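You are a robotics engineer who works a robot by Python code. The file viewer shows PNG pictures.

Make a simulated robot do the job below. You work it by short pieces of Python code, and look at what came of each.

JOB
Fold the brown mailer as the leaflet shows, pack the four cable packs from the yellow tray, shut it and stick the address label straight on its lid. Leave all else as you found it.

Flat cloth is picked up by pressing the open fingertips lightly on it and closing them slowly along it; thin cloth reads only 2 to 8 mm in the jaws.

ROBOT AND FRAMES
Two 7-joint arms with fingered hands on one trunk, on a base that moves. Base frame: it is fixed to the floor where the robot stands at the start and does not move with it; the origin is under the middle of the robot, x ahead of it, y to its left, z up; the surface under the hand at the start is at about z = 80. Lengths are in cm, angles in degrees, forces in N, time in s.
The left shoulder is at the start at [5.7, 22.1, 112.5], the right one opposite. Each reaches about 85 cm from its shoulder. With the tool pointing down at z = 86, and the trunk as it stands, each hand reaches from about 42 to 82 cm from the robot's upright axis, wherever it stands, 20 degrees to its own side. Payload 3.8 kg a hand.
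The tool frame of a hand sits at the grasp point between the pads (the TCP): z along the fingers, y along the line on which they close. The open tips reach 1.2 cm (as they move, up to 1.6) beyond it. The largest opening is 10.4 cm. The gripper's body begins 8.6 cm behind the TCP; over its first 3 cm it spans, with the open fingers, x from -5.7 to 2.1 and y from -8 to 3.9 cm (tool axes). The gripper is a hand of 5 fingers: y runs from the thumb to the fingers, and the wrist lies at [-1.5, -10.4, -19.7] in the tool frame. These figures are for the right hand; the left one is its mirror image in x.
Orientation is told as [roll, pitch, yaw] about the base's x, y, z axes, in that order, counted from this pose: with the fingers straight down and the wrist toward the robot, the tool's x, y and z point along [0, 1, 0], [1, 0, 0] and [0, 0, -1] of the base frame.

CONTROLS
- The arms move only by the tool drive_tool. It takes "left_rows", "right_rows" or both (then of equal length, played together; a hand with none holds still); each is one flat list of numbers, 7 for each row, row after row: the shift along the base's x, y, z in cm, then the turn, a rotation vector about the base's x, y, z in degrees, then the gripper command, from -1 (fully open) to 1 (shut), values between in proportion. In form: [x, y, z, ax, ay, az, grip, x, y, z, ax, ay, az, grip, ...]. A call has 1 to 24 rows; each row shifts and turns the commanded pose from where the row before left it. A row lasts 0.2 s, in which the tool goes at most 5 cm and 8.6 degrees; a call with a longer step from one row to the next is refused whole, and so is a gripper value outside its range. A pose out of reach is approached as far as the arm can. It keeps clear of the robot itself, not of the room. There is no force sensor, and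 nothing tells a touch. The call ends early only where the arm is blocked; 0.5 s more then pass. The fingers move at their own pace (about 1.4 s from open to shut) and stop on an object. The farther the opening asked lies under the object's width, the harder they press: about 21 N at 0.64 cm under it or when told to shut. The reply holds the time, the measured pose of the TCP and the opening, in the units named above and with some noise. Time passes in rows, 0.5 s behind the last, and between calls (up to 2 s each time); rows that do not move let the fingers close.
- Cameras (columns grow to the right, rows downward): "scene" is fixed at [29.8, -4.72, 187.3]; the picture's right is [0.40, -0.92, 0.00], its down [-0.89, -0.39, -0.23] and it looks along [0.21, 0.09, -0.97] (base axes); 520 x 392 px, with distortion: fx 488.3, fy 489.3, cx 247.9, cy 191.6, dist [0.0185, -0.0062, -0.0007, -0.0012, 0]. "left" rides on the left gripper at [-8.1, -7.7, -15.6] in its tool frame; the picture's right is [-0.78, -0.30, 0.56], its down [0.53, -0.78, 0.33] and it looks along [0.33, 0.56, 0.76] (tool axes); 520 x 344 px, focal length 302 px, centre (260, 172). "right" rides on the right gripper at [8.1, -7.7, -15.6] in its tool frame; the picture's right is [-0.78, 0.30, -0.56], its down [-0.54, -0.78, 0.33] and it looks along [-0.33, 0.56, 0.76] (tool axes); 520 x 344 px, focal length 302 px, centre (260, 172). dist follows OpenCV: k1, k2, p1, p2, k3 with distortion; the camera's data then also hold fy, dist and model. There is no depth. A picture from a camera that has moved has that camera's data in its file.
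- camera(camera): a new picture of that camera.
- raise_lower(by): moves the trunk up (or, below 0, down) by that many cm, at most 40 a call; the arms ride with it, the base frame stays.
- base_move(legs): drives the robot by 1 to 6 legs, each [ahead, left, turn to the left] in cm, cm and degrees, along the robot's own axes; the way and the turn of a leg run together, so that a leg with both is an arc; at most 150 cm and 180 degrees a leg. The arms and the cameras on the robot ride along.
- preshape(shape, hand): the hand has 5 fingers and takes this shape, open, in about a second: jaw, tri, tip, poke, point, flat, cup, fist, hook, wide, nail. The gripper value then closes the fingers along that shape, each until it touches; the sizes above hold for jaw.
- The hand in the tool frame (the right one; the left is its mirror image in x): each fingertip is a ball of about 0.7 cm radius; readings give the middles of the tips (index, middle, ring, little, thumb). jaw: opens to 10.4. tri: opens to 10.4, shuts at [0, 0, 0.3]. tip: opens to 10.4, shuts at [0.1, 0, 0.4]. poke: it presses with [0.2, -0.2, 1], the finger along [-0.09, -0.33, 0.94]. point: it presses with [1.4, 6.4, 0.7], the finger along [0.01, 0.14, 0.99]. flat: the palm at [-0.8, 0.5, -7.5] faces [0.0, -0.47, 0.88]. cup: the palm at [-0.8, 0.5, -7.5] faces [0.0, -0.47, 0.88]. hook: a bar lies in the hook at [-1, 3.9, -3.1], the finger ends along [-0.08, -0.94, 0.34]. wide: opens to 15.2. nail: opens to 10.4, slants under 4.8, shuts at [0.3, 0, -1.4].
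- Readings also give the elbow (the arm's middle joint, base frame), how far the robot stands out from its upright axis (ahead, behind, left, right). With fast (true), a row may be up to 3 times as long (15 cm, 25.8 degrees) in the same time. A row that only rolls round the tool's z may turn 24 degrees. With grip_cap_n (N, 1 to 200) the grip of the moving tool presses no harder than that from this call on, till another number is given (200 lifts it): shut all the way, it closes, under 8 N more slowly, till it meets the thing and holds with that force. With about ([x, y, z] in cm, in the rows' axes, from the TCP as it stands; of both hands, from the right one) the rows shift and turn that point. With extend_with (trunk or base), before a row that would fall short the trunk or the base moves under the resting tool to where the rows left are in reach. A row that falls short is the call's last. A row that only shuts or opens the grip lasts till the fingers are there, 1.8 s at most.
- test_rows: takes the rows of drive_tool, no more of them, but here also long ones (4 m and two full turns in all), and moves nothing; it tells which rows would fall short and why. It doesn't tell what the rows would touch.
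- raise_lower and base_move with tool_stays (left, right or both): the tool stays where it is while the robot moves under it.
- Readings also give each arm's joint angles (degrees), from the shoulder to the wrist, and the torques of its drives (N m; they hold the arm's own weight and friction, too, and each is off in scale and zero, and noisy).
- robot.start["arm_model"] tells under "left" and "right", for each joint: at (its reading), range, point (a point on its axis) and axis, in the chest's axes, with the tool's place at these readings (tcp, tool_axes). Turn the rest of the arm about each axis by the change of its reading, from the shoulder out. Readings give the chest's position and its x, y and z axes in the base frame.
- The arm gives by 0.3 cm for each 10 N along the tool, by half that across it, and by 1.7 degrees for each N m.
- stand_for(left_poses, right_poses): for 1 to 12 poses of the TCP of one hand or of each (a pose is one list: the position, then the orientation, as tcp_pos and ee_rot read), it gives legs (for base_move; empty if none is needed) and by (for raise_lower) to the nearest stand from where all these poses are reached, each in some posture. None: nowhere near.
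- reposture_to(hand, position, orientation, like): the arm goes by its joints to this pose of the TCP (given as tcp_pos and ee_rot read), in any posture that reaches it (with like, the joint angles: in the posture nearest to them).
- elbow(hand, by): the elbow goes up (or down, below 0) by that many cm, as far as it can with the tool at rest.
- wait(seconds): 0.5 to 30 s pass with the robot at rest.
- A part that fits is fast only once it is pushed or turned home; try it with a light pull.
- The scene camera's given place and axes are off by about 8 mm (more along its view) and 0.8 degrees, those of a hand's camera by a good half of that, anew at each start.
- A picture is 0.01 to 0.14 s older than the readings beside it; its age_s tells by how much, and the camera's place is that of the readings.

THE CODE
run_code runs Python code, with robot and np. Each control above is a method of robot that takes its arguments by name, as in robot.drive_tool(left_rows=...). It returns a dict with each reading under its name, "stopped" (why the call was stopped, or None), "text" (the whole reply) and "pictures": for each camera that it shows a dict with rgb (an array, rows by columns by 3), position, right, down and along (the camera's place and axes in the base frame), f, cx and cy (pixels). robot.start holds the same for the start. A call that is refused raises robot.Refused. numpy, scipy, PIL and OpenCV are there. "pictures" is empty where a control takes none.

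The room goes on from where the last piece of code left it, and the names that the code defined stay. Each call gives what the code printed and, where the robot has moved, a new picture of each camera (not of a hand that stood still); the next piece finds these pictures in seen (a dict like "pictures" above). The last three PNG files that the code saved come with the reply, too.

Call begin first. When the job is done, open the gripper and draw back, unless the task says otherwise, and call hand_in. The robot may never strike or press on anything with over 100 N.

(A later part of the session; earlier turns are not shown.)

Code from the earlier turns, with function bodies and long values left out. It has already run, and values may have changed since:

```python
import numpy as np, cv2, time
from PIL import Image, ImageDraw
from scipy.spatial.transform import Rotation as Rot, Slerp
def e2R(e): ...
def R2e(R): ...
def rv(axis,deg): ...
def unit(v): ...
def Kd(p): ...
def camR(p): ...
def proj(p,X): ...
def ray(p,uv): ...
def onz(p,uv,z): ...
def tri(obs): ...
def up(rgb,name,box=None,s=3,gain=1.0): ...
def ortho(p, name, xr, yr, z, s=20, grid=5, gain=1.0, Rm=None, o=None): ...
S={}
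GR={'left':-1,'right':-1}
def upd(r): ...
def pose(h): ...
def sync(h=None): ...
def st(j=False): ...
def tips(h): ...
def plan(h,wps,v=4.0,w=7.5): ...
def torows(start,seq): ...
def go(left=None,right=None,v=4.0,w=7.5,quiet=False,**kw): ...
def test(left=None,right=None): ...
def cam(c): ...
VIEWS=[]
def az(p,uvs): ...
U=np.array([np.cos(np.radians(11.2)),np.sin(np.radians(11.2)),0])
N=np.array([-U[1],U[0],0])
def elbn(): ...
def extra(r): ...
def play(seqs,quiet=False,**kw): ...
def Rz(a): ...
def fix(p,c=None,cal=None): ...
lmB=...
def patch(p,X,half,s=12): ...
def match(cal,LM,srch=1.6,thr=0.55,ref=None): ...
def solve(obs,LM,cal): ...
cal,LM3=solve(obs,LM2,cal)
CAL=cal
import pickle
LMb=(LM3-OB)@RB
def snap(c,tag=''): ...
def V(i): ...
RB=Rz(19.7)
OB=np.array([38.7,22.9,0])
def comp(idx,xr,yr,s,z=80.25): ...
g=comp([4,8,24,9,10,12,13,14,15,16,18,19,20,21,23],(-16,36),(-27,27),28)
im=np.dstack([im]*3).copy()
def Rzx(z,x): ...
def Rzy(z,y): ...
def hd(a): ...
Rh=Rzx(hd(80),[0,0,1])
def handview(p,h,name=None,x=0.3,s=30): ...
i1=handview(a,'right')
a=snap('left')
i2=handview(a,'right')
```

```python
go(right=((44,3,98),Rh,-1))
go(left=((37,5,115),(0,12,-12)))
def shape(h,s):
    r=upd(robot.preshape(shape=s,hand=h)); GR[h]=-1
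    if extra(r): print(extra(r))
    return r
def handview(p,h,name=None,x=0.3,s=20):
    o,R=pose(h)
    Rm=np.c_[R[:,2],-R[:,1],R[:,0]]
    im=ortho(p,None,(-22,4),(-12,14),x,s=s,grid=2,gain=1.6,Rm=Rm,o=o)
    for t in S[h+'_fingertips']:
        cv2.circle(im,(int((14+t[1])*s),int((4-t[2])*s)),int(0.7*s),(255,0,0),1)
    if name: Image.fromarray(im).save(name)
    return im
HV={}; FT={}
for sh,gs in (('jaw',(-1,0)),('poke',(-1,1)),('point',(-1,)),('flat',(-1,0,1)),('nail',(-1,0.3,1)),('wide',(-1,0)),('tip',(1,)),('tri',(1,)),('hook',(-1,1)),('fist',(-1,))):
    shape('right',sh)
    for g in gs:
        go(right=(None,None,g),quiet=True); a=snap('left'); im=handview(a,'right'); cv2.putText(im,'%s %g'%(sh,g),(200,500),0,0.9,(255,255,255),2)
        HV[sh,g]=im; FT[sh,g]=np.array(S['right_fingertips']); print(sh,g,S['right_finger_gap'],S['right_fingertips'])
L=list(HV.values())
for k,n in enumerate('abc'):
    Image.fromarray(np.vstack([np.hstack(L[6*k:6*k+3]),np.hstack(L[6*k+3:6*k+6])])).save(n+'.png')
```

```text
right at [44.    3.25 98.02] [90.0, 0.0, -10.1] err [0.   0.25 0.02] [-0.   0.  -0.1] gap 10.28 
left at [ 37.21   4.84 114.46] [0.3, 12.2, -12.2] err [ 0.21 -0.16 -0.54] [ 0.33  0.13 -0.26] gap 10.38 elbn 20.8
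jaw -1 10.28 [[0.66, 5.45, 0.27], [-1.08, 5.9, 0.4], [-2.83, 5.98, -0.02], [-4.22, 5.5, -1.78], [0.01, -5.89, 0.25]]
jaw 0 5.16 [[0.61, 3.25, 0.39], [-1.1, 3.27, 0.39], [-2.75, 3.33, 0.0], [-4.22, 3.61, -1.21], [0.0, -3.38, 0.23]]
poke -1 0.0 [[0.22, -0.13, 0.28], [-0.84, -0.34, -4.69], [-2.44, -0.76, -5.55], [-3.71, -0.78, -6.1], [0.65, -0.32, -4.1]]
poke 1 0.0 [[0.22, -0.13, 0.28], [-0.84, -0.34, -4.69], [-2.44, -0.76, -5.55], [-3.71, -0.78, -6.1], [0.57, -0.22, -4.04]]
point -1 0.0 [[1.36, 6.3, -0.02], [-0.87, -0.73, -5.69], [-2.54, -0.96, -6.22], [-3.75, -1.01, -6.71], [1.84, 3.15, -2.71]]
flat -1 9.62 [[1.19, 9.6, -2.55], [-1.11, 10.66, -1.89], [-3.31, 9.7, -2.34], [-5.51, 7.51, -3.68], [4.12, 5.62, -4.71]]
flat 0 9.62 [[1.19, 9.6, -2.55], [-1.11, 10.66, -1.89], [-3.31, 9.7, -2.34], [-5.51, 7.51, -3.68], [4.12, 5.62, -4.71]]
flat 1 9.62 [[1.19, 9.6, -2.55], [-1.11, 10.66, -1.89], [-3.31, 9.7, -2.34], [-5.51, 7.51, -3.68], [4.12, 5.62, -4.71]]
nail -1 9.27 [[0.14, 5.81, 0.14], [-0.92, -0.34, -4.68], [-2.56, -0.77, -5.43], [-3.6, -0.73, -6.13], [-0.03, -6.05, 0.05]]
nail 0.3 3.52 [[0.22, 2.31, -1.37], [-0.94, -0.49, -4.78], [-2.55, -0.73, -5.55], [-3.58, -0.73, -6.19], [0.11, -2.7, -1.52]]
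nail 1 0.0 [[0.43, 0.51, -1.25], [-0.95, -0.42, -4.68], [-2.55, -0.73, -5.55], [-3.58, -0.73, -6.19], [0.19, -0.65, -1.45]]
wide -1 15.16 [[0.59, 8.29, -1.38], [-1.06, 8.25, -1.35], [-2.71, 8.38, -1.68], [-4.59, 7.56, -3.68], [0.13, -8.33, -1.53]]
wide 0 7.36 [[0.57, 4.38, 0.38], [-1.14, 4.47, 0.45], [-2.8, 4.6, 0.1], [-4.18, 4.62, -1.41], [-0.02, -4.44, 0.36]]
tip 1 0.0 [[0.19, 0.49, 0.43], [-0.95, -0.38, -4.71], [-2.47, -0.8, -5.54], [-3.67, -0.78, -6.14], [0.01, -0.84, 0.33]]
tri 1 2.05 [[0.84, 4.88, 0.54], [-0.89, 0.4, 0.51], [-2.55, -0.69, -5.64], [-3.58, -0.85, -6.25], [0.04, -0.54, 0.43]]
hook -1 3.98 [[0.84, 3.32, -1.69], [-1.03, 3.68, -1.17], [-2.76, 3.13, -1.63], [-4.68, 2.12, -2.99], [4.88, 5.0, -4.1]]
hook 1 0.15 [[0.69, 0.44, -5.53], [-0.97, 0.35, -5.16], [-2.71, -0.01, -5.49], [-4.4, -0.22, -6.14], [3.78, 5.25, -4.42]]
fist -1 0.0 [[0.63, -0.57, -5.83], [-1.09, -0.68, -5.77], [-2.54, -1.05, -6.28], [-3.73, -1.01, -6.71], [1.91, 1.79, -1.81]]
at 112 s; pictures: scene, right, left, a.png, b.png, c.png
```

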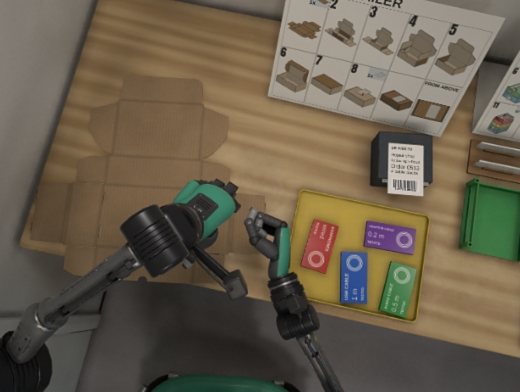

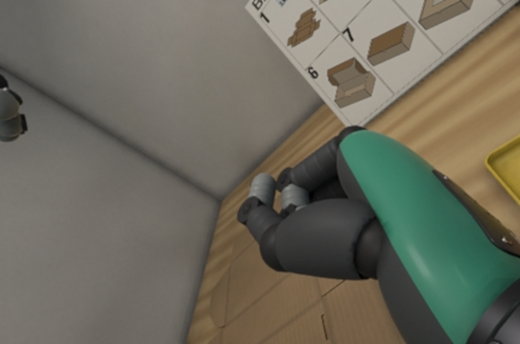

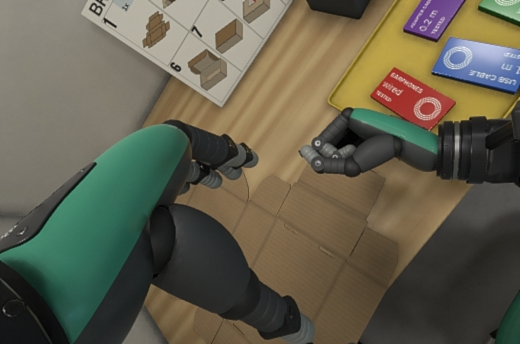

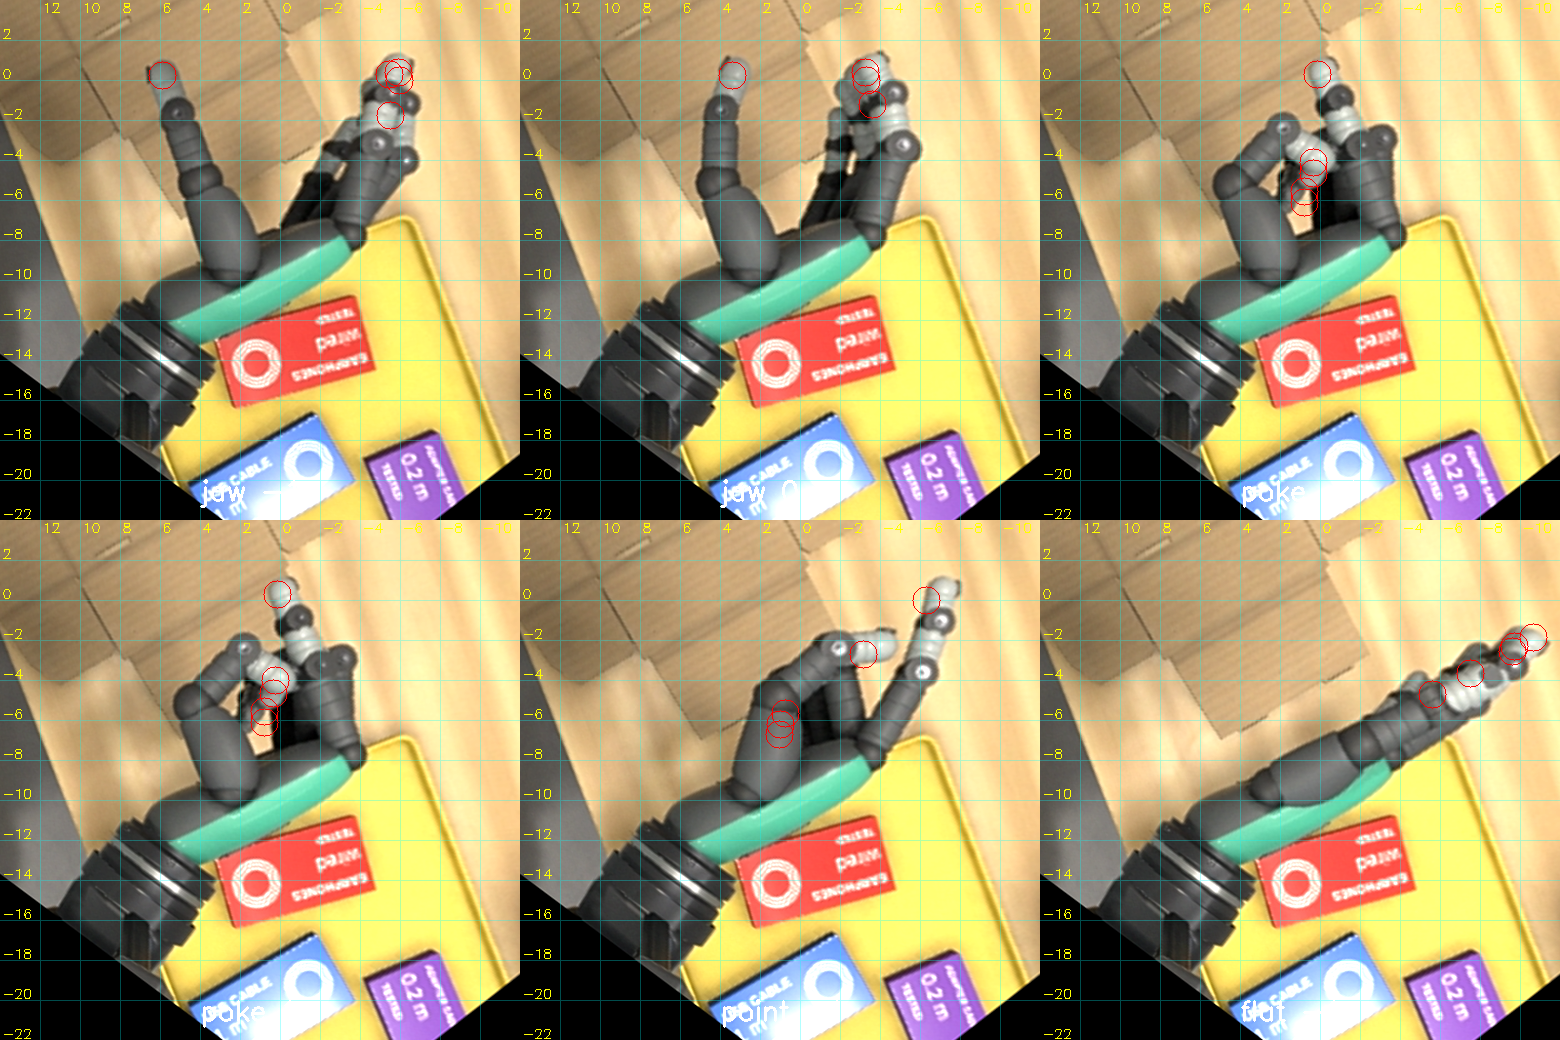

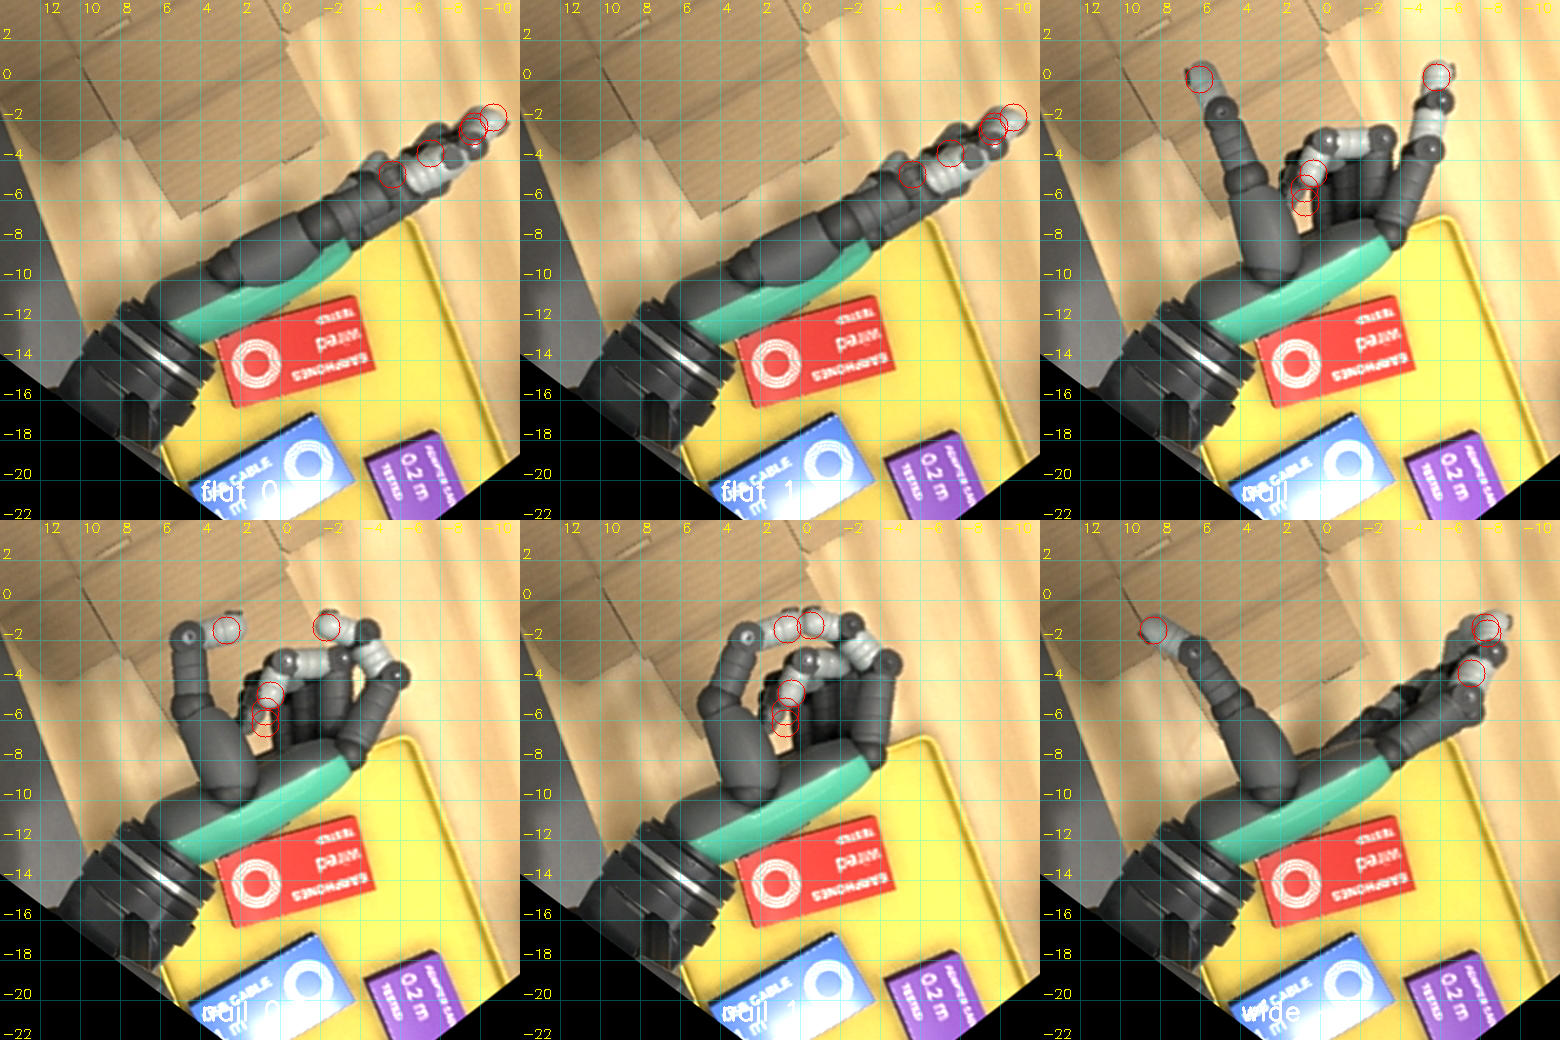

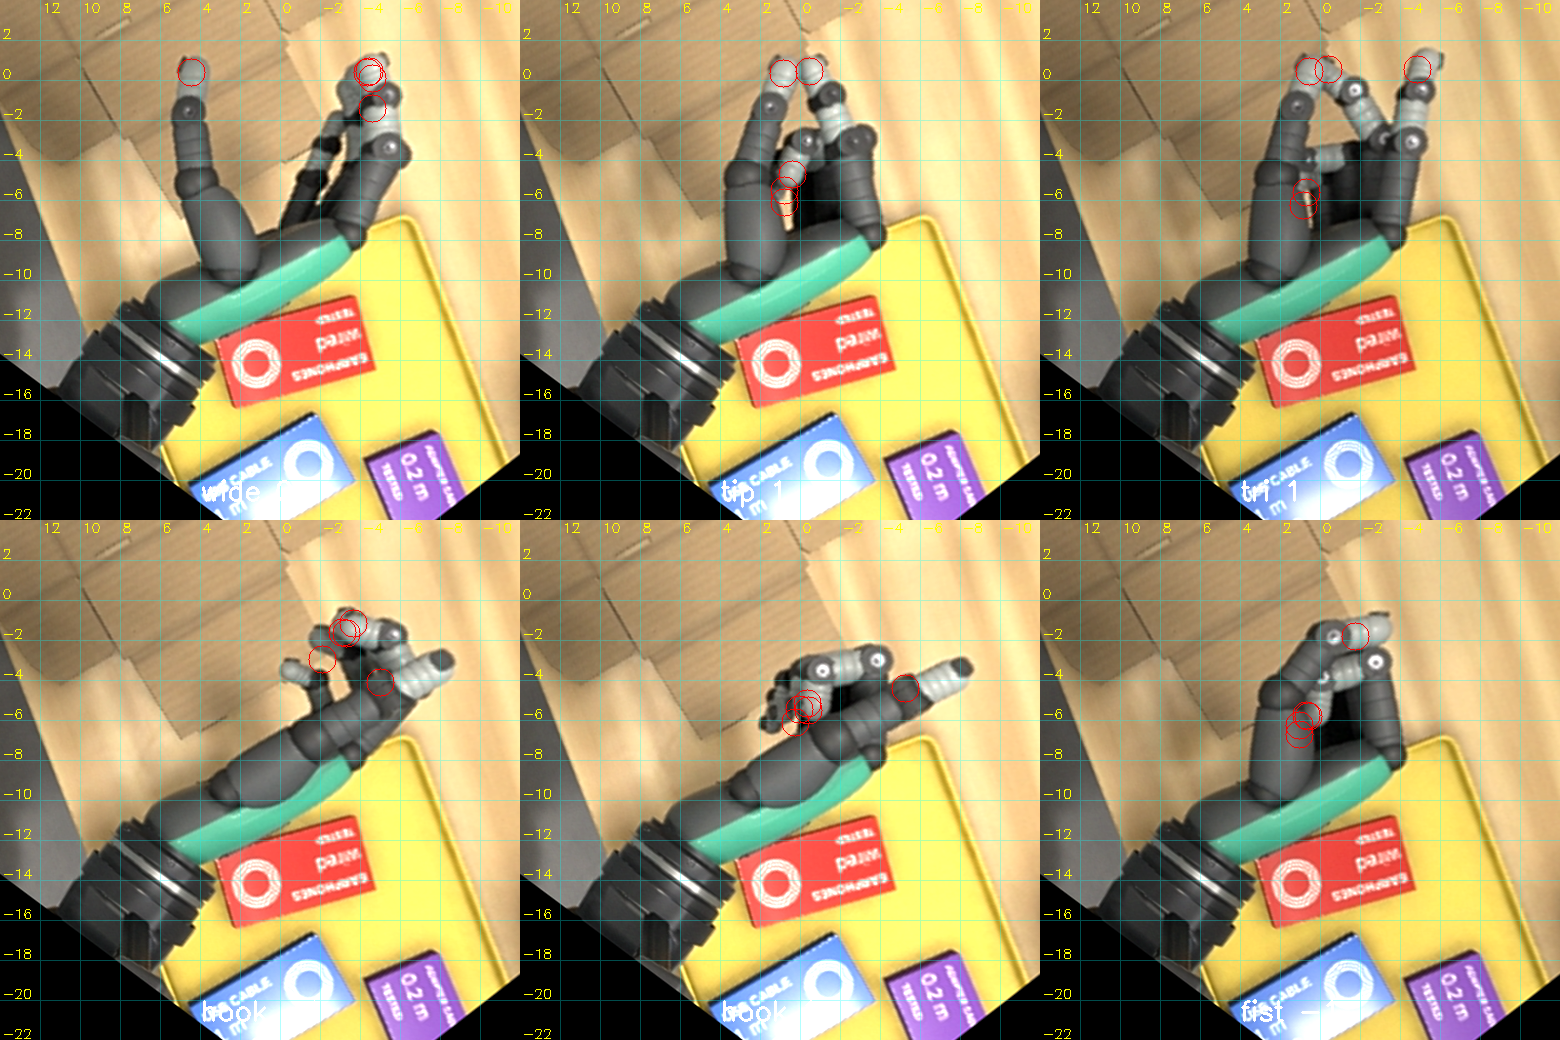

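```python
lib4=r'''
TZ=80.05; TH=0.2
def T4(R=np.eye(3),p=(0,0,0)):
    T=np.eye(4); T[:3,:3]=R; T[:3,3]=p; return T
def ap(T,X): X=np.array(X,float); return X@T[:3,:3].T+T[:3,3]
def hinge(p,axis,deg):
    R=rv(axis,deg); p=np.array(p,float); return T4(R,p-R@p)
W2=7.1;L2=11.17
def flatpolys():
    Pn={}
    Pn['base']=[(-W2,-L2),(W2,-L2),(W2,L2),(-W2,L2)]
    Pn['F']=[(-W2,-10.95),(-W2,10.95),(-14.3,10.95),(-14.3,1.1),(-13.5,0.8),(-13.2,0),(-13.5,-0.8),(-14.3,-1.1),(-14.3,-10.95)]
    Pn['B']=[(W2,-10.95),(W2,10.95),(14.17,10.95),(14.17,-10.95)]
    Pn['lid']=[(14.17,-10.1),(14.17,10.1),(28.14,10.1),(28.14,-10.1)]
    Pn['tuck']=[(28.14,-9.7),(28.14,9.7),(32.8,9.5),(34.1,8.8),(34.64,7.6),(34.64,-7.6),(34.1,-8.8),(32.8,-9.5)]
    for n,s in(('L',1),('R',-1)):
        Pn['eF'+n]=[(-7.45,s*10.95),(-7.45,s*17.3),(-7.9,s*17.67),(-12.4,s*17.67),(-13.75,s*15.1),(-14.1,s*10.95)]
        Pn['eB'+n]=[(7.45,s*10.95),(7.45,s*17.3),(7.9,s*17.67),(12.4,s*17.67),(13.75,s*15.1),(14.1,s*10.95)]
        Pn['S'+n]=[(-7.27,s*L2),(7.27,s*L2),(7.27,s*18.45),(-7.27,s*18.45)]
        Pn['sp'+n]=[(-6.85,s*18.45),(6.85,s*18.45),(6.85,s*19.1),(-6.85,s*19.1)]
        Pn['I'+n]=[(-6.85,s*19.1),(6.85,s*19.1),(6.62,s*25.96),(5,s*25.96),(5,s*26.2),(2.5,s*26.2),(2.5,s*25.96),(-2.5,s*25.96),(-2.5,s*26.2),(-5,s*26.2),(-5,s*25.96),(-6.62,s*25.96)]
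        Pn['d'+n]=[(14.5,s*10.1),(14.75,s*11.3),(15.7,s*12.7),(17.7,s*14.6),(20.4,s*16.25),(25.4,s*16.25),(27.4,s*10.1)]
    return {k:np.c_[np.array(v,float),np.full(len(v),TH/2)] for k,v in Pn.items()}
FP=flatpolys(); zc=TH/2
HG={'F':('base',(-W2,0,zc),(0,1,0)),'B':('base',(W2,0,zc),(0,-1,0)),'lid':('B',(14.17,0,zc),(0,-1,0)),'tuck':('lid',(28.14,0,zc),(0,-1,0))}
for n,s in(('L',1),('R',-1)):
    HG['eF'+n]=('F',(0,s*10.95,zc),(s,0,0)); HG['eB'+n]=('B',(0,s*10.95,zc),(s,0,0))
    HG['S'+n]=('base',(0,s*L2,zc),(s,0,0)); HG['sp'+n]=('S'+n,(0,s*18.45,zc),(s,0,0)); HG['I'+n]=('sp'+n,(0,s*19.1,zc),(s,0,0))
    HG['d'+n]=('lid',(0,s*10.1,zc),(s,0,0))
A={k:0.0 for k in HG}
BX={'x':0,'y':0,'a':0}
def TB(b=None):
    b=b or BX
    return T4(rv([0,0,1],b['a'])@rv([0,1,0],b.get('p',0))@rv([1,0,0],b.get('r',0)),(b['x'],b['y'],TZ+b.get('z',0)))
def frames(ang=None,b=None):
    a=dict(A); a.update(ang or {}); T={'base':TB(b)}
    for k,(par,p,ax) in HG.items(): T[k]=T[par]@hinge(p,ax,a[k])
    return T
def polys(ang=None,b=None):
    T=frames(ang,b); return {k:ap(T[k],FP[k]) for k in FP}
def bw(p): return ap(TB(),p)           # box -> world
def wb(p): return ap(np.linalg.inv(TB()),p)
def bR(e):                               # orientation told in the box's frame
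    R=np.array(e) if np.ndim(e)==2 else e2R(e)
    return rv([0,0,1],BX['a'])@R
def overlay(p,name=None,ang=None,b=None,s=3,box=None,gain=1.4,only=None,pts=None,col=(0,255,255)):
    im=np.array(up(p,None,None,s,gain)); ov=im.copy()
    for k,X in polys(ang,b).items():
        if only is not None and k not in only: continue
        X=np.vstack([X,X[:1]])
        for i in range(len(X)-1):
            uv=(proj(p,np.linspace(X[i],X[i+1],6))+0.5)*s-0.5
            for j in range(5):
                if np.isfinite(uv[j:j+2]).all() and np.abs(uv[j:j+2]).max()<1e4: cv2.line(ov,tuple((uv[j]*16).astype(int)),tuple((uv[j+1]*16).astype(int)),col,1,cv2.LINE_AA,4)
    if pts is not None:
        for uv in (proj(p,pts)+0.5)*s-0.5:
            if np.isfinite(uv).all(): cv2.circle(ov,tuple(uv.astype(int)),4,(255,0,0),1)
    im=cv2.addWeighted(im,0.4,ov,0.6,0)
    if box: im=im[int(box[1]*s):int(box[3]*s),int(box[0]*s):int(box[2]*s)]
    if name: Image.fromarray(im).save(name)
    return im
# ---- hand model (right hand; left mirrored in x)
MCP=[(0.7,3.5,-7.8),(-1.1,3.6,-7.7),(-2.8,3.2,-7.9),(-4.5,2.6,-8.3)]; CMC=(0.9,-2.1,-9.4)
CURL={1:[(-1.0,3.0,-3.0),(-0.9,0.1,-2.9),(-0.9,-0.4,-4.7)],2:[(-2.7,2.2,-3.6),(-2.6,-0.3,-3.8),(-2.5,-0.75,-5.55)],3:[(-4.3,1.6,-4.6),(-3.9,-0.4,-4.7),(-3.7,-0.8,-6.1)]}
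JW={-1:[[(0.65,5.3,-3.5),(0.6,5.8,-1.2),(0.6,5.8,0.27)],[(-1.1,6.1,-3.9),(-1.1,6.2,-1.2),(-1.1,5.9,0.42)],[(-2.8,5.6,-4.0),(-2.8,6.0,-1.5),(-2.8,6.0,0)],[(-4.4,4.3,-5),(-4.35,5.1,-3.2),(-4.3,5.7,-1.9)],[(0.5,-4.1,-5.1),(0.2,-5.1,-1.5),(0,-5.9,0.25)]],
 0:[[(0.65,4.6,-3.3),(0.6,3.9,-1.0),(0.6,3.25,0.39)],[(-1.1,5.0,-3.5),(-1.1,4.3,-0.9),(-1.1,3.27,0.39)],[(-2.8,4.3,-3.6),(-2.8,3.9,-1.3),(-2.75,3.33,0)],[(-4.4,3.2,-4.6),(-4.3,3.5,-2.7),(-4.22,3.6,-1.2)],[(0.5,-4.1,-5.1),(0.2,-4.0,-1.4),(0,-3.38,0.23)]],
 1:[[(0.65,2.6,-3.4),(0.6,1.6,-0.95),(0.6,0.6,0.4)],[(-1.1,3.2,-3.0),(-1.1,1.7,-0.8),(-1.1,0.6,0.4)],[(-2.8,2.5,-3.4),(-2.7,1.5,-1.2),(-2.7,0.7,0)],[(-4.4,1.6,-4.6),(-4.3,1.2,-2.7),(-4.3,0.9,-1.2)],[(0.5,-2.4,-4.9),(0.2,-1.3,-1.4),(0,-0.75,0.4)]]}
WD=[[(0.65,7.2,-5.4),(0.6,8.1,-2.9),(0.6,8.3,-1.38)],[(-1.1,7.7,-5.3),(-1.1,8.4,-2.8),(-1.06,8.25,-1.35)],[(-2.8,7.1,-5.5),(-2.8,8.1,-3.1),(-2.7,8.38,-1.68)],[(-4.5,5.7,-6.3),(-4.55,6.9,-4.9),(-4.6,7.56,-3.68)],[(0.5,-4.2,-5.3),(0.3,-6.4,-2.6),(0.13,-8.33,-1.53)]]
def fingers(shape,g):
    def jaw(g):
        a,b,t=(JW[-1],JW[0],g+1) if g<0 else (JW[0],JW[1],g)
        return np.array(a)*(1-t)+np.array(b)*t
    C=[CURL[1],CURL[2],CURL[3]]
    if shape=='jaw': return jaw(g)
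    if shape=='wide':
        gap=15.16*(1-g)/2
        if gap<=10.4: return jaw(1-gap/5.2)
        t=(gap-10.4)/4.76; return jaw(-1)*(1-t)+np.array(WD)*t
    if shape=='tip':
        J=jaw(g); J[1:4]=C; J[0,:,0]=[0.5,0.3,0.17]; return J
    if shape=='tri':
        J=jaw(g); J[2:4]=C[1:]; return J
    if shape=='poke': return np.array([[(0.5,2.0,-3.3),(0.3,0.7,-1.0),(0.22,-0.13,0.28)]]+C+[[(0.9,-4.4,-5.2),(0.8,-1.9,-2.4),(0.65,-0.3,-4.1)]])
    if shape=='point': return np.array([[(1.1,5.4,-3.8),(1.3,6.0,-1.4),(1.36,6.3,-0.02)],[(-1.0,2.4,-3.1),(-0.9,-0.4,-3.8),(-0.87,-0.73,-5.69)],C[1],C[2],[(1.4,-1.2,-5.0),(1.7,1.4,-2.7),(1.84,3.15,-2.71)]])
    if shape=='fist': return np.array([[(0.65,2.4,-3.3),(0.65,-0.2,-4),(0.63,-0.57,-5.83)],[(-1.0,2.4,-3.1),(-0.9,-0.4,-3.8),(-1.09,-0.68,-5.77)],C[1],C[2],[(1.4,-2,-4.9),(1.8,0.2,-2.1),(1.91,1.79,-1.81)]])
    if shape=='flat':
        tp=np.array([[1.19,9.6,-2.55],[-1.11,10.66,-1.89],[-3.31,9.7,-2.34],[-5.51,7.51,-3.68]]); M=np.array(MCP)
        J=[[M[i]+(tp[i]-M[i])*t+np.array([0,.25,-.3])*(t<1) for t in(0.55,0.82,1)] for i in range(4)]
        return np.array(J+[[(2.7,1.2,-7.4),(3.6,4.1,-5.6),(4.12,5.62,-4.71)]])
    if shape=='nail':
        a=np.array([[(0.5,5.6,-3.9),(0.3,3.8,-1.7),(0.22,2.31,-1.37)]]+C+[[(0.5,-4.3,-5.3),(0.2,-4.5,-1.9),(0.11,-2.7,-1.52)]]); b=np.array([[(0.5,4.0,-3.3),(0.4,2.1,-1.5),(0.43,0.51,-1.25)]]+C+[[(0.5,-3.9,-5.2),(0.2,-2.5,-1.9),(0.19,-0.65,-1.45)]])
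        if g>=0.3: t=(g-0.3)/0.7; return a*(1-t)+b*t
        t=(g+1)/1.3; return fingers('tip',-1)*(1-t)+a*t
    if shape=='hook':
        return np.array([[(0.8,6.4,-4.6),(0.8,4.8,-2.1),(0.84,3.32,-1.69)],[(-1.1,6.6,-4.2),(-1.05,5.2,-1.6),(-1.03,3.68,-1.17)],[(-2.8,6,-4.5),(-2.8,4.6,-2),(-2.76,3.13,-1.63)],[(-4.6,4.6,-5.2),(-4.65,3.5,-3.3),(-4.68,2.12,-2.99)],[(2.9,1,-7.2),(4.2,3.7,-5.1),(4.88,5,-4.1)]])
FN=['index','middle','ring','little','thumb']
def handsph(h,shape,g):
    J=fingers(shape,g); out=[]; nm=[]
    def seg(a,b,r0,r1,n,name):
        for t in np.linspace(0,1,n): out.append(list(np.array(a)*(1-t)+np.array(b)*t)+[r0*(1-t)+r1*t]); nm.append(name)
    for i in range(4):
        seg(MCP[i],J[i][0],0.95,0.85,6,FN[i]+'1'); seg(J[i][0],J[i][1],0.85,0.75,4,FN[i]+'2'); seg(J[i][1],J[i][2],0.75,0.7,3,FN[i]+'3')
    seg(CMC,J[4][0],1.5,1.15,5,'thumb1'); seg(J[4][0],J[4][1],1.0,0.85,5,'thumb2'); seg(J[4][1],J[4][2],0.8,0.7,3,'thumb3')
    for x in(0.7,-1.1,-2.8,-4.3): seg((x,2.2,-8.4),(x*0.7-0.5,-5,-11.9),1.3,1.6,7,'palm')
    seg((-1.5,-7.3,-14.4),(-1.5,-10.4,-19.7),3.4,4.6,4,'wrist'); out.append([-1.5,-10.4,-19.7,6.0]); nm.append('wrist')
    seg((1.5,-7.7,-14.5),(8.1,-7.7,-15.6),0.8,0.8,5,'cam'); out.append([8.4,-8.2,-16.3,2.3]); nm.append('cam')
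    o=np.array(out)
    if h=='left': o[:,0]*=-1
    return o,nm
def hs(h,p,R,shape=None,g=None):
    o,nm=handsph(h,shape or S[h+'_shape'],GR[h] if g is None else g)
    o=o.copy(); o[:,:3]=o[:,:3]@np.array(R).T+p; return o,nm
def tipof(h,shape,g=-1,i=0):
    t=np.array(fingers(shape,g)[i][2],float)
    if h=='left': t[0]*=-1
    return t
def dpoly(Q,P2):
    # Q in panel-flat coords (n,3), P2 (m,3) -> distance to slab
    a=P2[:,:2]; b=np.roll(a,-1,0); d=b-a; q=Q[:,None,:2]-a
    t=np.clip((q*d).sum(2)/(d*d).sum(1),0,1); e=np.linalg.norm(q-t[...,None]*d,axis=2).min(1)
    y=Q[:,1:2]; x=Q[:,0:1]
    with np.errstate(all='ignore'): cr=((a[:,1]>y)!=(b[:,1]>y))&(x<(d[:,0]*(y-a[:,1])/d[:,1]+a[:,0]))
    e[cr.sum(1)%2==1]=0
    return np.hypot(e,np.maximum(np.abs(Q[:,2]-zc)-TH/2,0))
def clear(sp,ang=None,b=None,lim=1.0,skip=()):
    o,nm=sp; T=frames(ang,b); res={}
    for k in FP:
        if k in skip: continue
        d=dpoly(ap(np.linalg.inv(T[k]),o[:,:3]),FP[k])-o[:,3]; i=d.argmin()
        if d[i]<lim: res[k]=(nm[i],round(float(d[i]),2))
    u=o[:,:3]@U; d=np.hypot(np.maximum(UE-u,0),np.maximum(o[:,2]-TZ,0))-o[:,3]; i=d.argmin()
    if d[i]<lim: res['table']=(nm[i],round(float(d[i]),2))
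    d=44.5-o[:,:3]@N-o[:,3]; i=d.argmin()
    if d[i]<lim+2: res['wall']=(nm[i],round(float(d[i]),2))
    return res
def hh(a,b):
    d=np.linalg.norm(a[0][:,None,:3]-b[0][None,:,:3],axis=2)-a[0][:,3][:,None]-b[0][:,3][None]
    i,j=np.unravel_index(d.argmin(),d.shape); return a[1][i],b[1][j],round(float(d[i,j]),2)
def render(sps,name=None,ang=None,b=None,s=11,views=((0,-90),(0,0),(90,0),(35,-35)),c=(3,0,9),sz=520):
    ims=[]; Ti=np.linalg.inv(TB(b)); Pl=polys(ang,b)
    for azm,el in views:
        f=rv([0,0,1],azm)@rv([0,1,0],-el)@np.array([1.,0,0]); r=rv([0,0,1],azm)@np.array([0,-1.,0]); d=np.cross(f,r); M=np.array([r,d,f])
        im=np.full((sz,sz,3),235,np.uint8); zb=np.full((sz,sz),1e9); yy,xx=np.mgrid[:sz,:sz]; X=(xx-sz/2)/s; Y=(yy-sz/2)/s
        for k,Q in Pl.items():
            q=(ap(Ti,Q)-c)@M.T; pts=(q[:,:2]*s+sz/2).astype(np.int32); n=np.cross(q[1]-q[0],q[-1]-q[0]); n=n/np.linalg.norm(n)
            m=np.zeros((sz,sz),np.uint8); cv2.fillPoly(m,[pts],1); cv2.polylines(m,[pts],True,2)
            z=q[0,2]-(n[0]*(X-q[0,0])+n[1]*(Y-q[0,1]))/n[2] if abs(n[2])>0.05 else np.full((sz,sz),q[:,2].min())
            z=np.clip(z,q[:,2].min(),q[:,2].max()); w=(m>0)&(z<zb); zb[w]=z[w]; im[w]=np.array([200,160,110])*(0.6+0.4*abs(n[2])); im[w&(m==2)]=(60,30,0)
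        for hi,(o,nm) in enumerate(sps):
            q=(ap(Ti,o[:,:3])-c)@M.T
            for (x,y,z),rr in zip(q,o[:,3]):
                x0,x1,y0,y1=[int(np.clip(v*s+sz/2,0,sz)) for v in(x-rr,x+rr+.1,y-rr,y+rr+.1)]
                dd=rr*rr-(X[y0:y1,x0:x1]-x)**2-(Y[y0:y1,x0:x1]-y)**2; hgt=np.sqrt(np.maximum(dd,0)); w=(dd>0)&(z-hgt<zb[y0:y1,x0:x1])
                zb[y0:y1,x0:x1][w]=(z-hgt)[w]; im[y0:y1,x0:x1][w]=(0.4+0.6*hgt[w]/rr)[:,None]*np.array([(80,200,150),(110,140,230)][hi%2])
        ims.append(im)
    im=np.hstack(ims) if len(ims)<4 else np.vstack([np.hstack(ims[:2]),np.hstack(ims[2:])])
    if name: Image.fromarray(im).save(name)
    return im
'''
open('lib4.py','w').write(lib4); exec(lib4)
c=RB@np.array([0.29,0.6,0])+OB; BX.update(x=c[0],y=c[1],a=19.7); print(BX)
s=V(24); e=onz(s,[(85/3,745/3),(590/3,857/3),(519,1072/3)],TZ); print(e, e@U, np.degrees(np.arctan2(e[2,0]-e[0,0],e[0,1]-e[2,1])))
print(onz(s,[(297/3,0),(140/3,470/3)],TZ)@N)
UE=float((e@U)[:2].mean())
overlay(V(23),'a.png'); overlay(V(18),'b.png')
```

```text
{'x': np.float64(38.770769302941645), 'y': np.float64(23.562639951829915), 'a': 19.7}
[[ 21.76  45.08  80.05]
 [ 29.06   7.18  80.05]
 [ 42.6  -62.17  80.05]] [30.1  29.9  29.71] 10.995547842585369
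[41.93 42.47]
at 112 s; pictures: a.png, b.png
```

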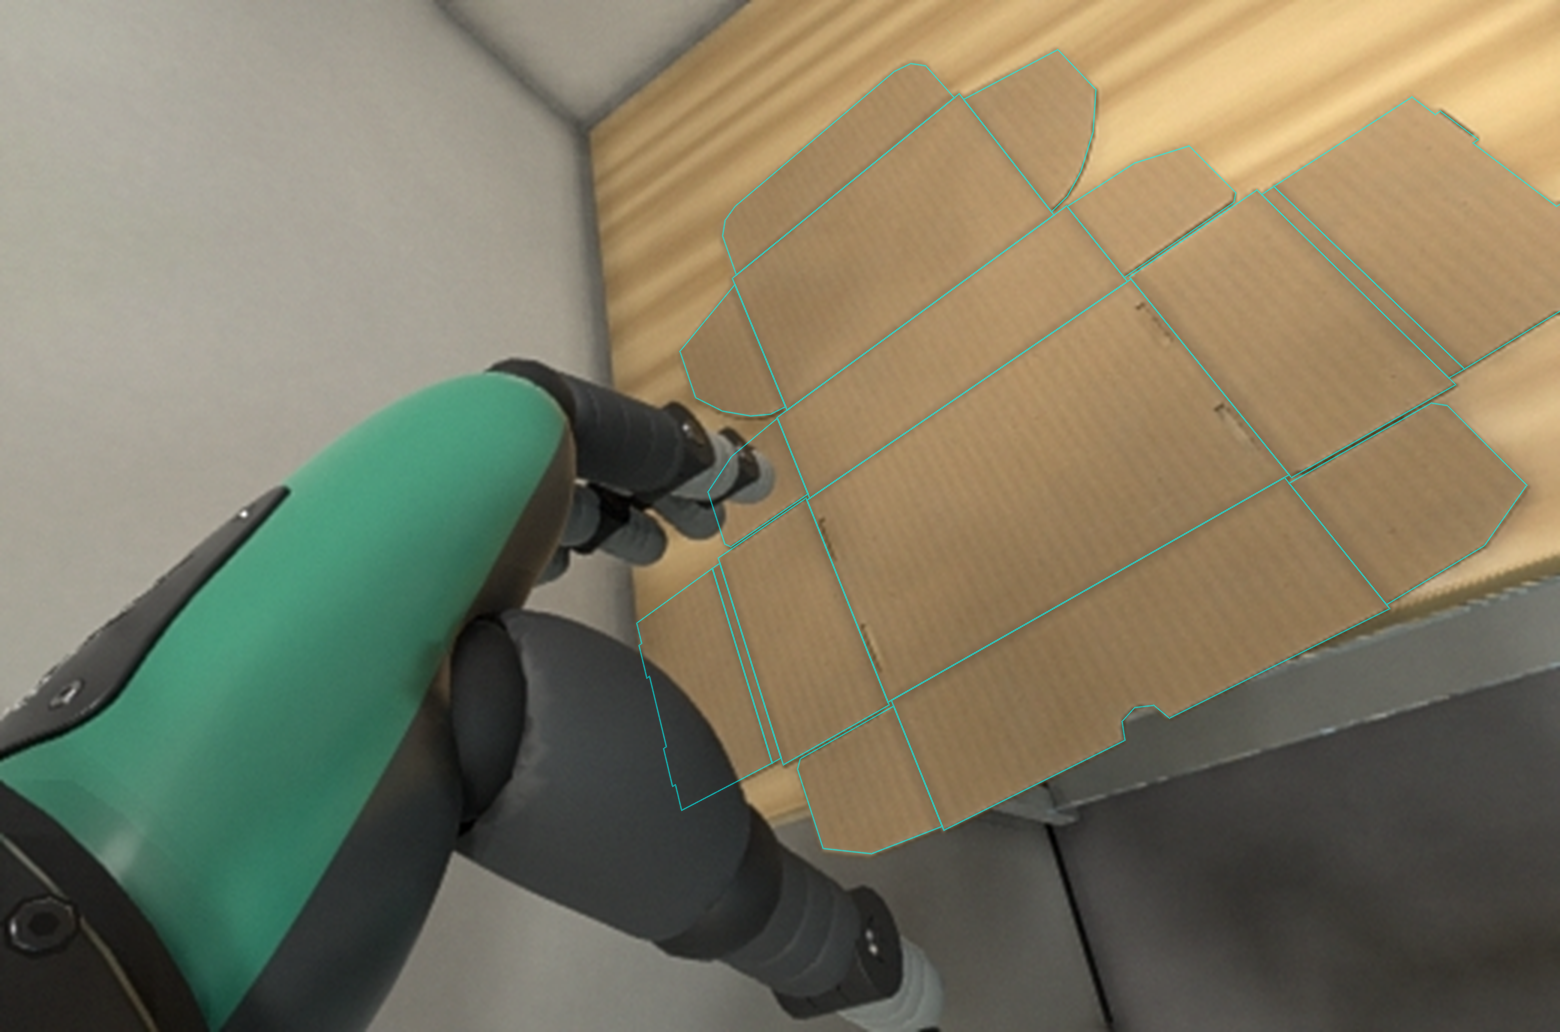

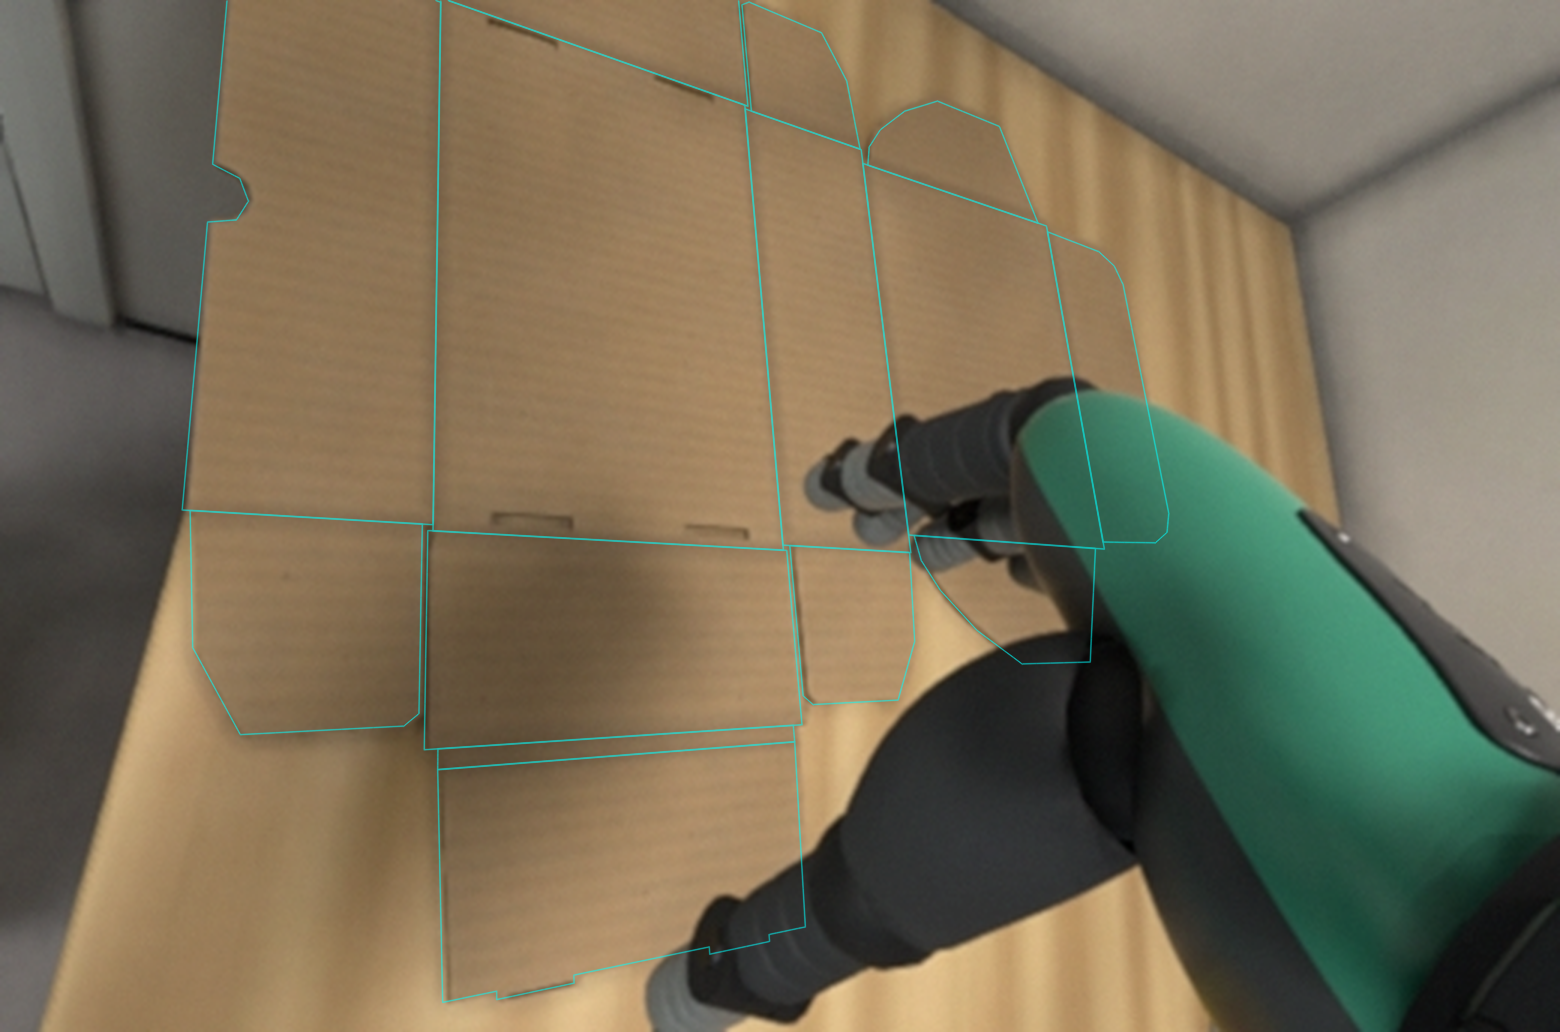

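```python
shape('right','jaw')
go(right=((44,-10,102),Rh),left=((33,10,113),(0,5,15)))
go(right=((42,-12,104),(0,0,50)))
r=upd(robot.raise_lower(by=15)); sync(); print(extra(r)); st(1); print(S['chest axes'],S['trunk travel left (down, up)'])
go(right=((40,-10,100),(0,0,50)),left=((30,14,100),(0,0,15))); st(1)
r=upd(robot.elbow(hand='left',by=-10)); print(extra(r)); st(1); print(elbn())
```

```text
left at [ 33.2    9.9  112.77] [-0.1, 5.0, 15.1] err [ 0.2  -0.1  -0.23] [-0.1  -0.03  0.11] gap 10.38 elbn 27.4
right at [ 43.82 -10.   101.95] [89.9, 0.1, -10.1] err [-0.18  0.   -0.05] [-0.08  0.12 -0.1 ] gap 10.13 
right at [ 41.94 -11.75 103.91] [0.0, 0.1, 50.0] err [-0.06  0.25 -0.09] [-0.08  0.06 -0.  ] gap 10.13 
[]
left [33.19, 9.8, 127.57] [0.1, 5.3, 14.9] gap 10.38 jaw elb [3.57, 23.81, 127.3]
   q [85.9, 19.8, -47.2, 86.5, 52.3, -109.1, 42.3] tq [16.35, -0.92, 6.84, 1.42, -0.43, 0.61, -0.24]
right [42.04, -11.92, 118.85] [0.3, 0.2, 49.9] gap 10.13 jaw elb [20.85, -44.62, 121.89]
   q [70.0, 42.5, -43.5, 96.5, 68.0, -85.8, 10.8] tq [16.62, 0.91, 7.86, 3.41, 0.14, 0.63, 0.2]
t 120.4 stopped None base [-15.04, -14.6, 19.5] chest [-16.95, -15.21, 128.51]
[[0.943, 0.3314, -0.0293], [-0.3315, 0.9434, 0.0001], [0.0276, 0.0096, 0.9996]] [-35.6, 10.0]
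left at [ 29.64  14.13 100.04] [0.0, -0.2, 14.8] err [-0.36  0.13  0.04] [ 0.05 -0.19 -0.2 ] gap 10.38 elbn 30.9
right at [ 39.95 -10.3  100.07] [0.1, -0.4, 50.0] err [-0.05 -0.3   0.07] [ 0.37 -0.18  0.  ] gap 10.13 
left [29.64, 14.13, 100.04] [0.0, -0.2, 14.8] gap 10.38 jaw elb [-8.53, 29.84, 114.31]
   q [50.9, 41.6, -56.7, 108.6, 34.3, -77.8, 50.7] tq [13.03, 1.35, 7.95, 3.02, -0.59, 0.64, -0.23]
right [39.95, -10.3, 100.07] [0.1, -0.4, 50.0] gap 10.13 jaw elb [17.0, -47.08, 114.89]
   q [48.8, 44.9, -49.9, 101.6, 54.2, -65.3, 13.8] tq [14.81, 2.12, 8.07, 4.84, 0.03, 0.71, 0.17]
t 123.1 stopped None base [-15.04, -14.6, 19.5] chest [-17.02, -15.23, 128.4]
[]
left [29.63, 14.13, 100.04] [-0.1, -0.2, 14.8] gap 10.38 jaw elb [-9.12, 19.77, 104.88]
   q [28.2, 18.9, -26.1, 108.5, 14.4, -88.9, 26.2] tq [12.03, 0.67, 3.77, 5.26, -0.49, 1.0, -0.15]
right [39.95, -10.3, 100.09] [0.1, -0.4, 50.0] gap 10.13 jaw elb [17.0, -47.08, 114.89]
   q [48.8, 44.9, -49.9, 101.6, 54.1, -65.2, 13.8] tq [14.73, 2.6, 7.96, 4.76, 0.04, 0.76, 0.15]
t 124.5 stopped None base [-15.04, -14.6, 19.5] chest [-16.9, -15.17, 128.53]
21.2
at 124 s; pictures: scene, right, left
```

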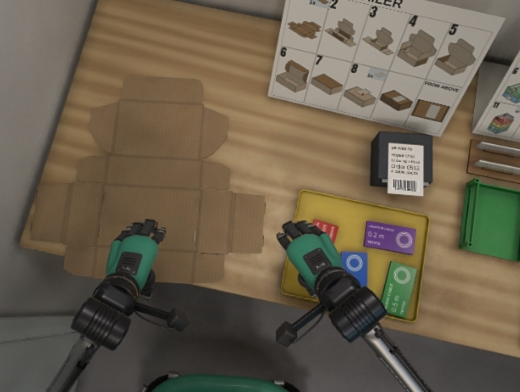

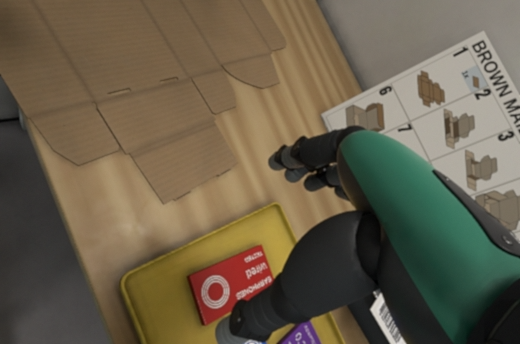

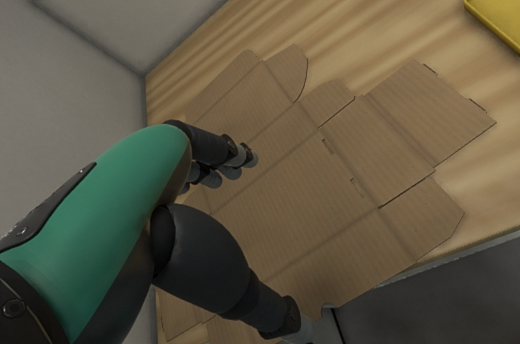

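```python
lib5=r'''
AM=robot.start['arm_model']
def chestT(): return T4(np.array(S['chest axes']).T,S['chest position'])
def rod(a,t):
    K=np.array([[0,-a[2],a[1]],[a[2],0,-a[0]],[-a[1],a[0],0]]); return np.eye(3)+np.sin(t)*K+(1-np.cos(t))*K@K
def fk(h,q,C=None):
    m=AM[h]; T=(chestT() if C is None else C).copy(); pts=[];axs=[]
    for i in range(7):
        p=np.array(m['point'][i]); a=unit(m['axis'][i]); pts.append(T[:3,:3]@p+T[:3,3]); axs.append(T[:3,:3]@a)
        R=rod(a,np.radians(q[i]-m['at'][i])); T=T@T4(R,p-R@p)
    return T[:3,:3]@np.array(m['tcp'])+T[:3,3],T[:3,:3]@np.array(m['tool_axes']).T,np.array(pts),np.array(axs)
def ik(h,p,R,q0=None,C=None,it=60,qn=None):
    q=np.array(S[h+'_joint angles'] if q0 is None else q0,float); rg=np.array(AM[h]['range'])
    for k in range(it):
        p1,R1,pts,axs=fk(h,q,C); u_,_,v_=np.linalg.svd(R@R1.T)
        e=np.r_[p-p1,20*Rot.from_matrix(u_@v_).as_rotvec()]
        if np.linalg.norm(e)<0.02: break
        J=np.vstack([np.cross(axs,p1-pts).T,20*axs.T]); W=np.ones(7)
        for _ in range(2):
            Jw=J*W; dq=W*(Jw.T@np.linalg.solve(Jw@Jw.T+4*np.eye(6),e)); dq=np.degrees(dq)
            W=np.where(((q<=rg[:,0]+1)&(dq<0))|((q>=rg[:,1]-1)&(dq>0)),0,W)
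        dq*=min(1,15/(np.abs(dq).max()+1e-9)); q=np.clip(q+dq,rg[:,0]+1,rg[:,1]-1)
    return q,np.linalg.norm(e),pts
def chestAt(x,y,hdg,z=128.5):
    R=rv([0,0,1],hdg)@rv([0,1,0],np.interp(z,[113.1,128.5],[9.5,1.7])); return T4(R,np.array([x,y,z])+hd(hdg)*np.interp(z,[113.1,128.5],[1.5,-2]))
def reach(h,p,R,C=None,q0=None):
    q,e,pts=ik(h,np.array(p,float),R,q0,C); return 'e %.1f q %s elb %s n %.0f'%(e,q.round(),pts[3].round(),pts[3]@N)
def baseto(x,y,hdg,**kw):
    x0,y0,a0=S['robot x, y, heading']; d=rv([0,0,1],-a0)@np.array([x-x0,y-y0,0]); legs=[]
    if np.linalg.norm(d)>0.5: legs.append([float(d[0]),float(d[1]),0])
    if abs(hdg-a0)>0.5: legs.append([0,0,float(hdg-a0)])
    r=upd(robot.base_move(legs=legs,**kw)); sync(); print(extra(r),r['stopped'],S['robot x, y, heading'],'elbn',elbn())
'''
open('lib5.py','w').write(lib5); exec(lib5)
for h in('left','right'):
    p,R,pts,_=fk(h,S[h+'_joint angles']); print(p,pose(h)[0],pts[3],S[h+'_elbow'])
go(left=((36,18,96),(0,0,10))); st(1)
go(left=((22,14,96),(0,-20,20))); st(1)
go(left=((30,14,100),(0,0,15))); st(1)
```

```text
[ 29.84  14.13 100.08] [ 29.63  14.13 100.04] [ -9.14  19.72 104.54] [-9.12, 19.77, 104.88]
[ 39.96 -10.17 100.25] [ 39.95 -10.3  100.09] [ 17.12 -46.8  114.68] [17.0, -47.08, 114.89]
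left at [35.68 18.07 96.32] [0.3, -0.2, 9.9] err [-0.32  0.07  0.32] [ 0.33 -0.15 -0.1 ] gap 10.38 elbn 20.7
left [35.68, 18.07, 96.32] [0.3, -0.2, 9.9] gap 10.38 jaw elb [-6.4, 19.81, 105.98]
   q [35.1, 17.3, -25.9, 88.7, 19.5, -76.0, 16.0] tq [14.16, -0.05, 3.98, 5.9, -0.35, 1.05, -0.16]
right [39.95, -10.31, 100.08] [0.1, -0.4, 50.0] gap 10.13 jaw elb [17.0, -47.08, 114.89]
   q [48.8, 44.9, -49.9, 101.6, 54.1, -65.2, 13.8] tq [14.83, 2.03, 8.09, 4.69, 0.06, 0.7, 0.16]
t 125.7 stopped None base [-15.04, -14.6, 19.5] chest [-16.91, -15.17, 128.53]
left at [21.89 13.95 96.43] [0.1, -20.2, 19.9] err [-0.11 -0.05  0.43] [ 0.16 -0.16 -0.07] gap 10.39 elbn 23.0
left [21.89, 13.95, 96.43] [0.1, -20.2, 19.9] gap 10.39 jaw elb [-24.47, 18.64, 101.67]
   q [-3.9, 27.3, -23.8, 130.6, -10.9, -65.6, 39.3] tq [5.36, 1.22, 2.99, 6.18, -0.61, 0.95, -0.24]
right [40.0, -10.29, 100.05] [0.1, -0.3, 50.0] gap 10.13 jaw elb [17.0, -47.08, 114.89]
   q [48.8, 44.9, -49.9, 101.6, 54.1, -65.2, 13.8] tq [14.84, 2.31, 8.06, 4.92, 0.04, 0.69, 0.16]
t 127.0 stopped None base [-15.04, -14.6, 19.5] chest [-16.85, -15.15, 128.54]
left at [ 29.75  13.87 100.41] [0.3, -0.2, 14.9] err [-0.25 -0.13  0.41] [ 0.34 -0.12 -0.1 ] gap 10.39 elbn 20.2
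left [29.75, 13.87, 100.41] [0.3, -0.2, 14.9] gap 10.39 jaw elb [-8.81, 18.83, 104.07]
   q [27.7, 16.4, -24.6, 108.7, 12.2, -90.4, 24.3] tq [11.09, 0.2, 3.75, 5.57, -0.38, 1.02, -0.21]
right [39.98, -10.31, 100.06] [0.1, -0.3, 50.0] gap 10.13 jaw elb [17.0, -47.08, 114.89]
   q [48.8, 44.9, -49.9, 101.6, 54.1, -65.2, 13.8] tq [14.75, 2.11, 8.06, 4.81, 0.05, 0.69, 0.16]
t 128.6 stopped None base [-15.04, -14.6, 19.5] chest [-16.88, -15.17, 128.53]
at 129 s; pictures: scene, left
```

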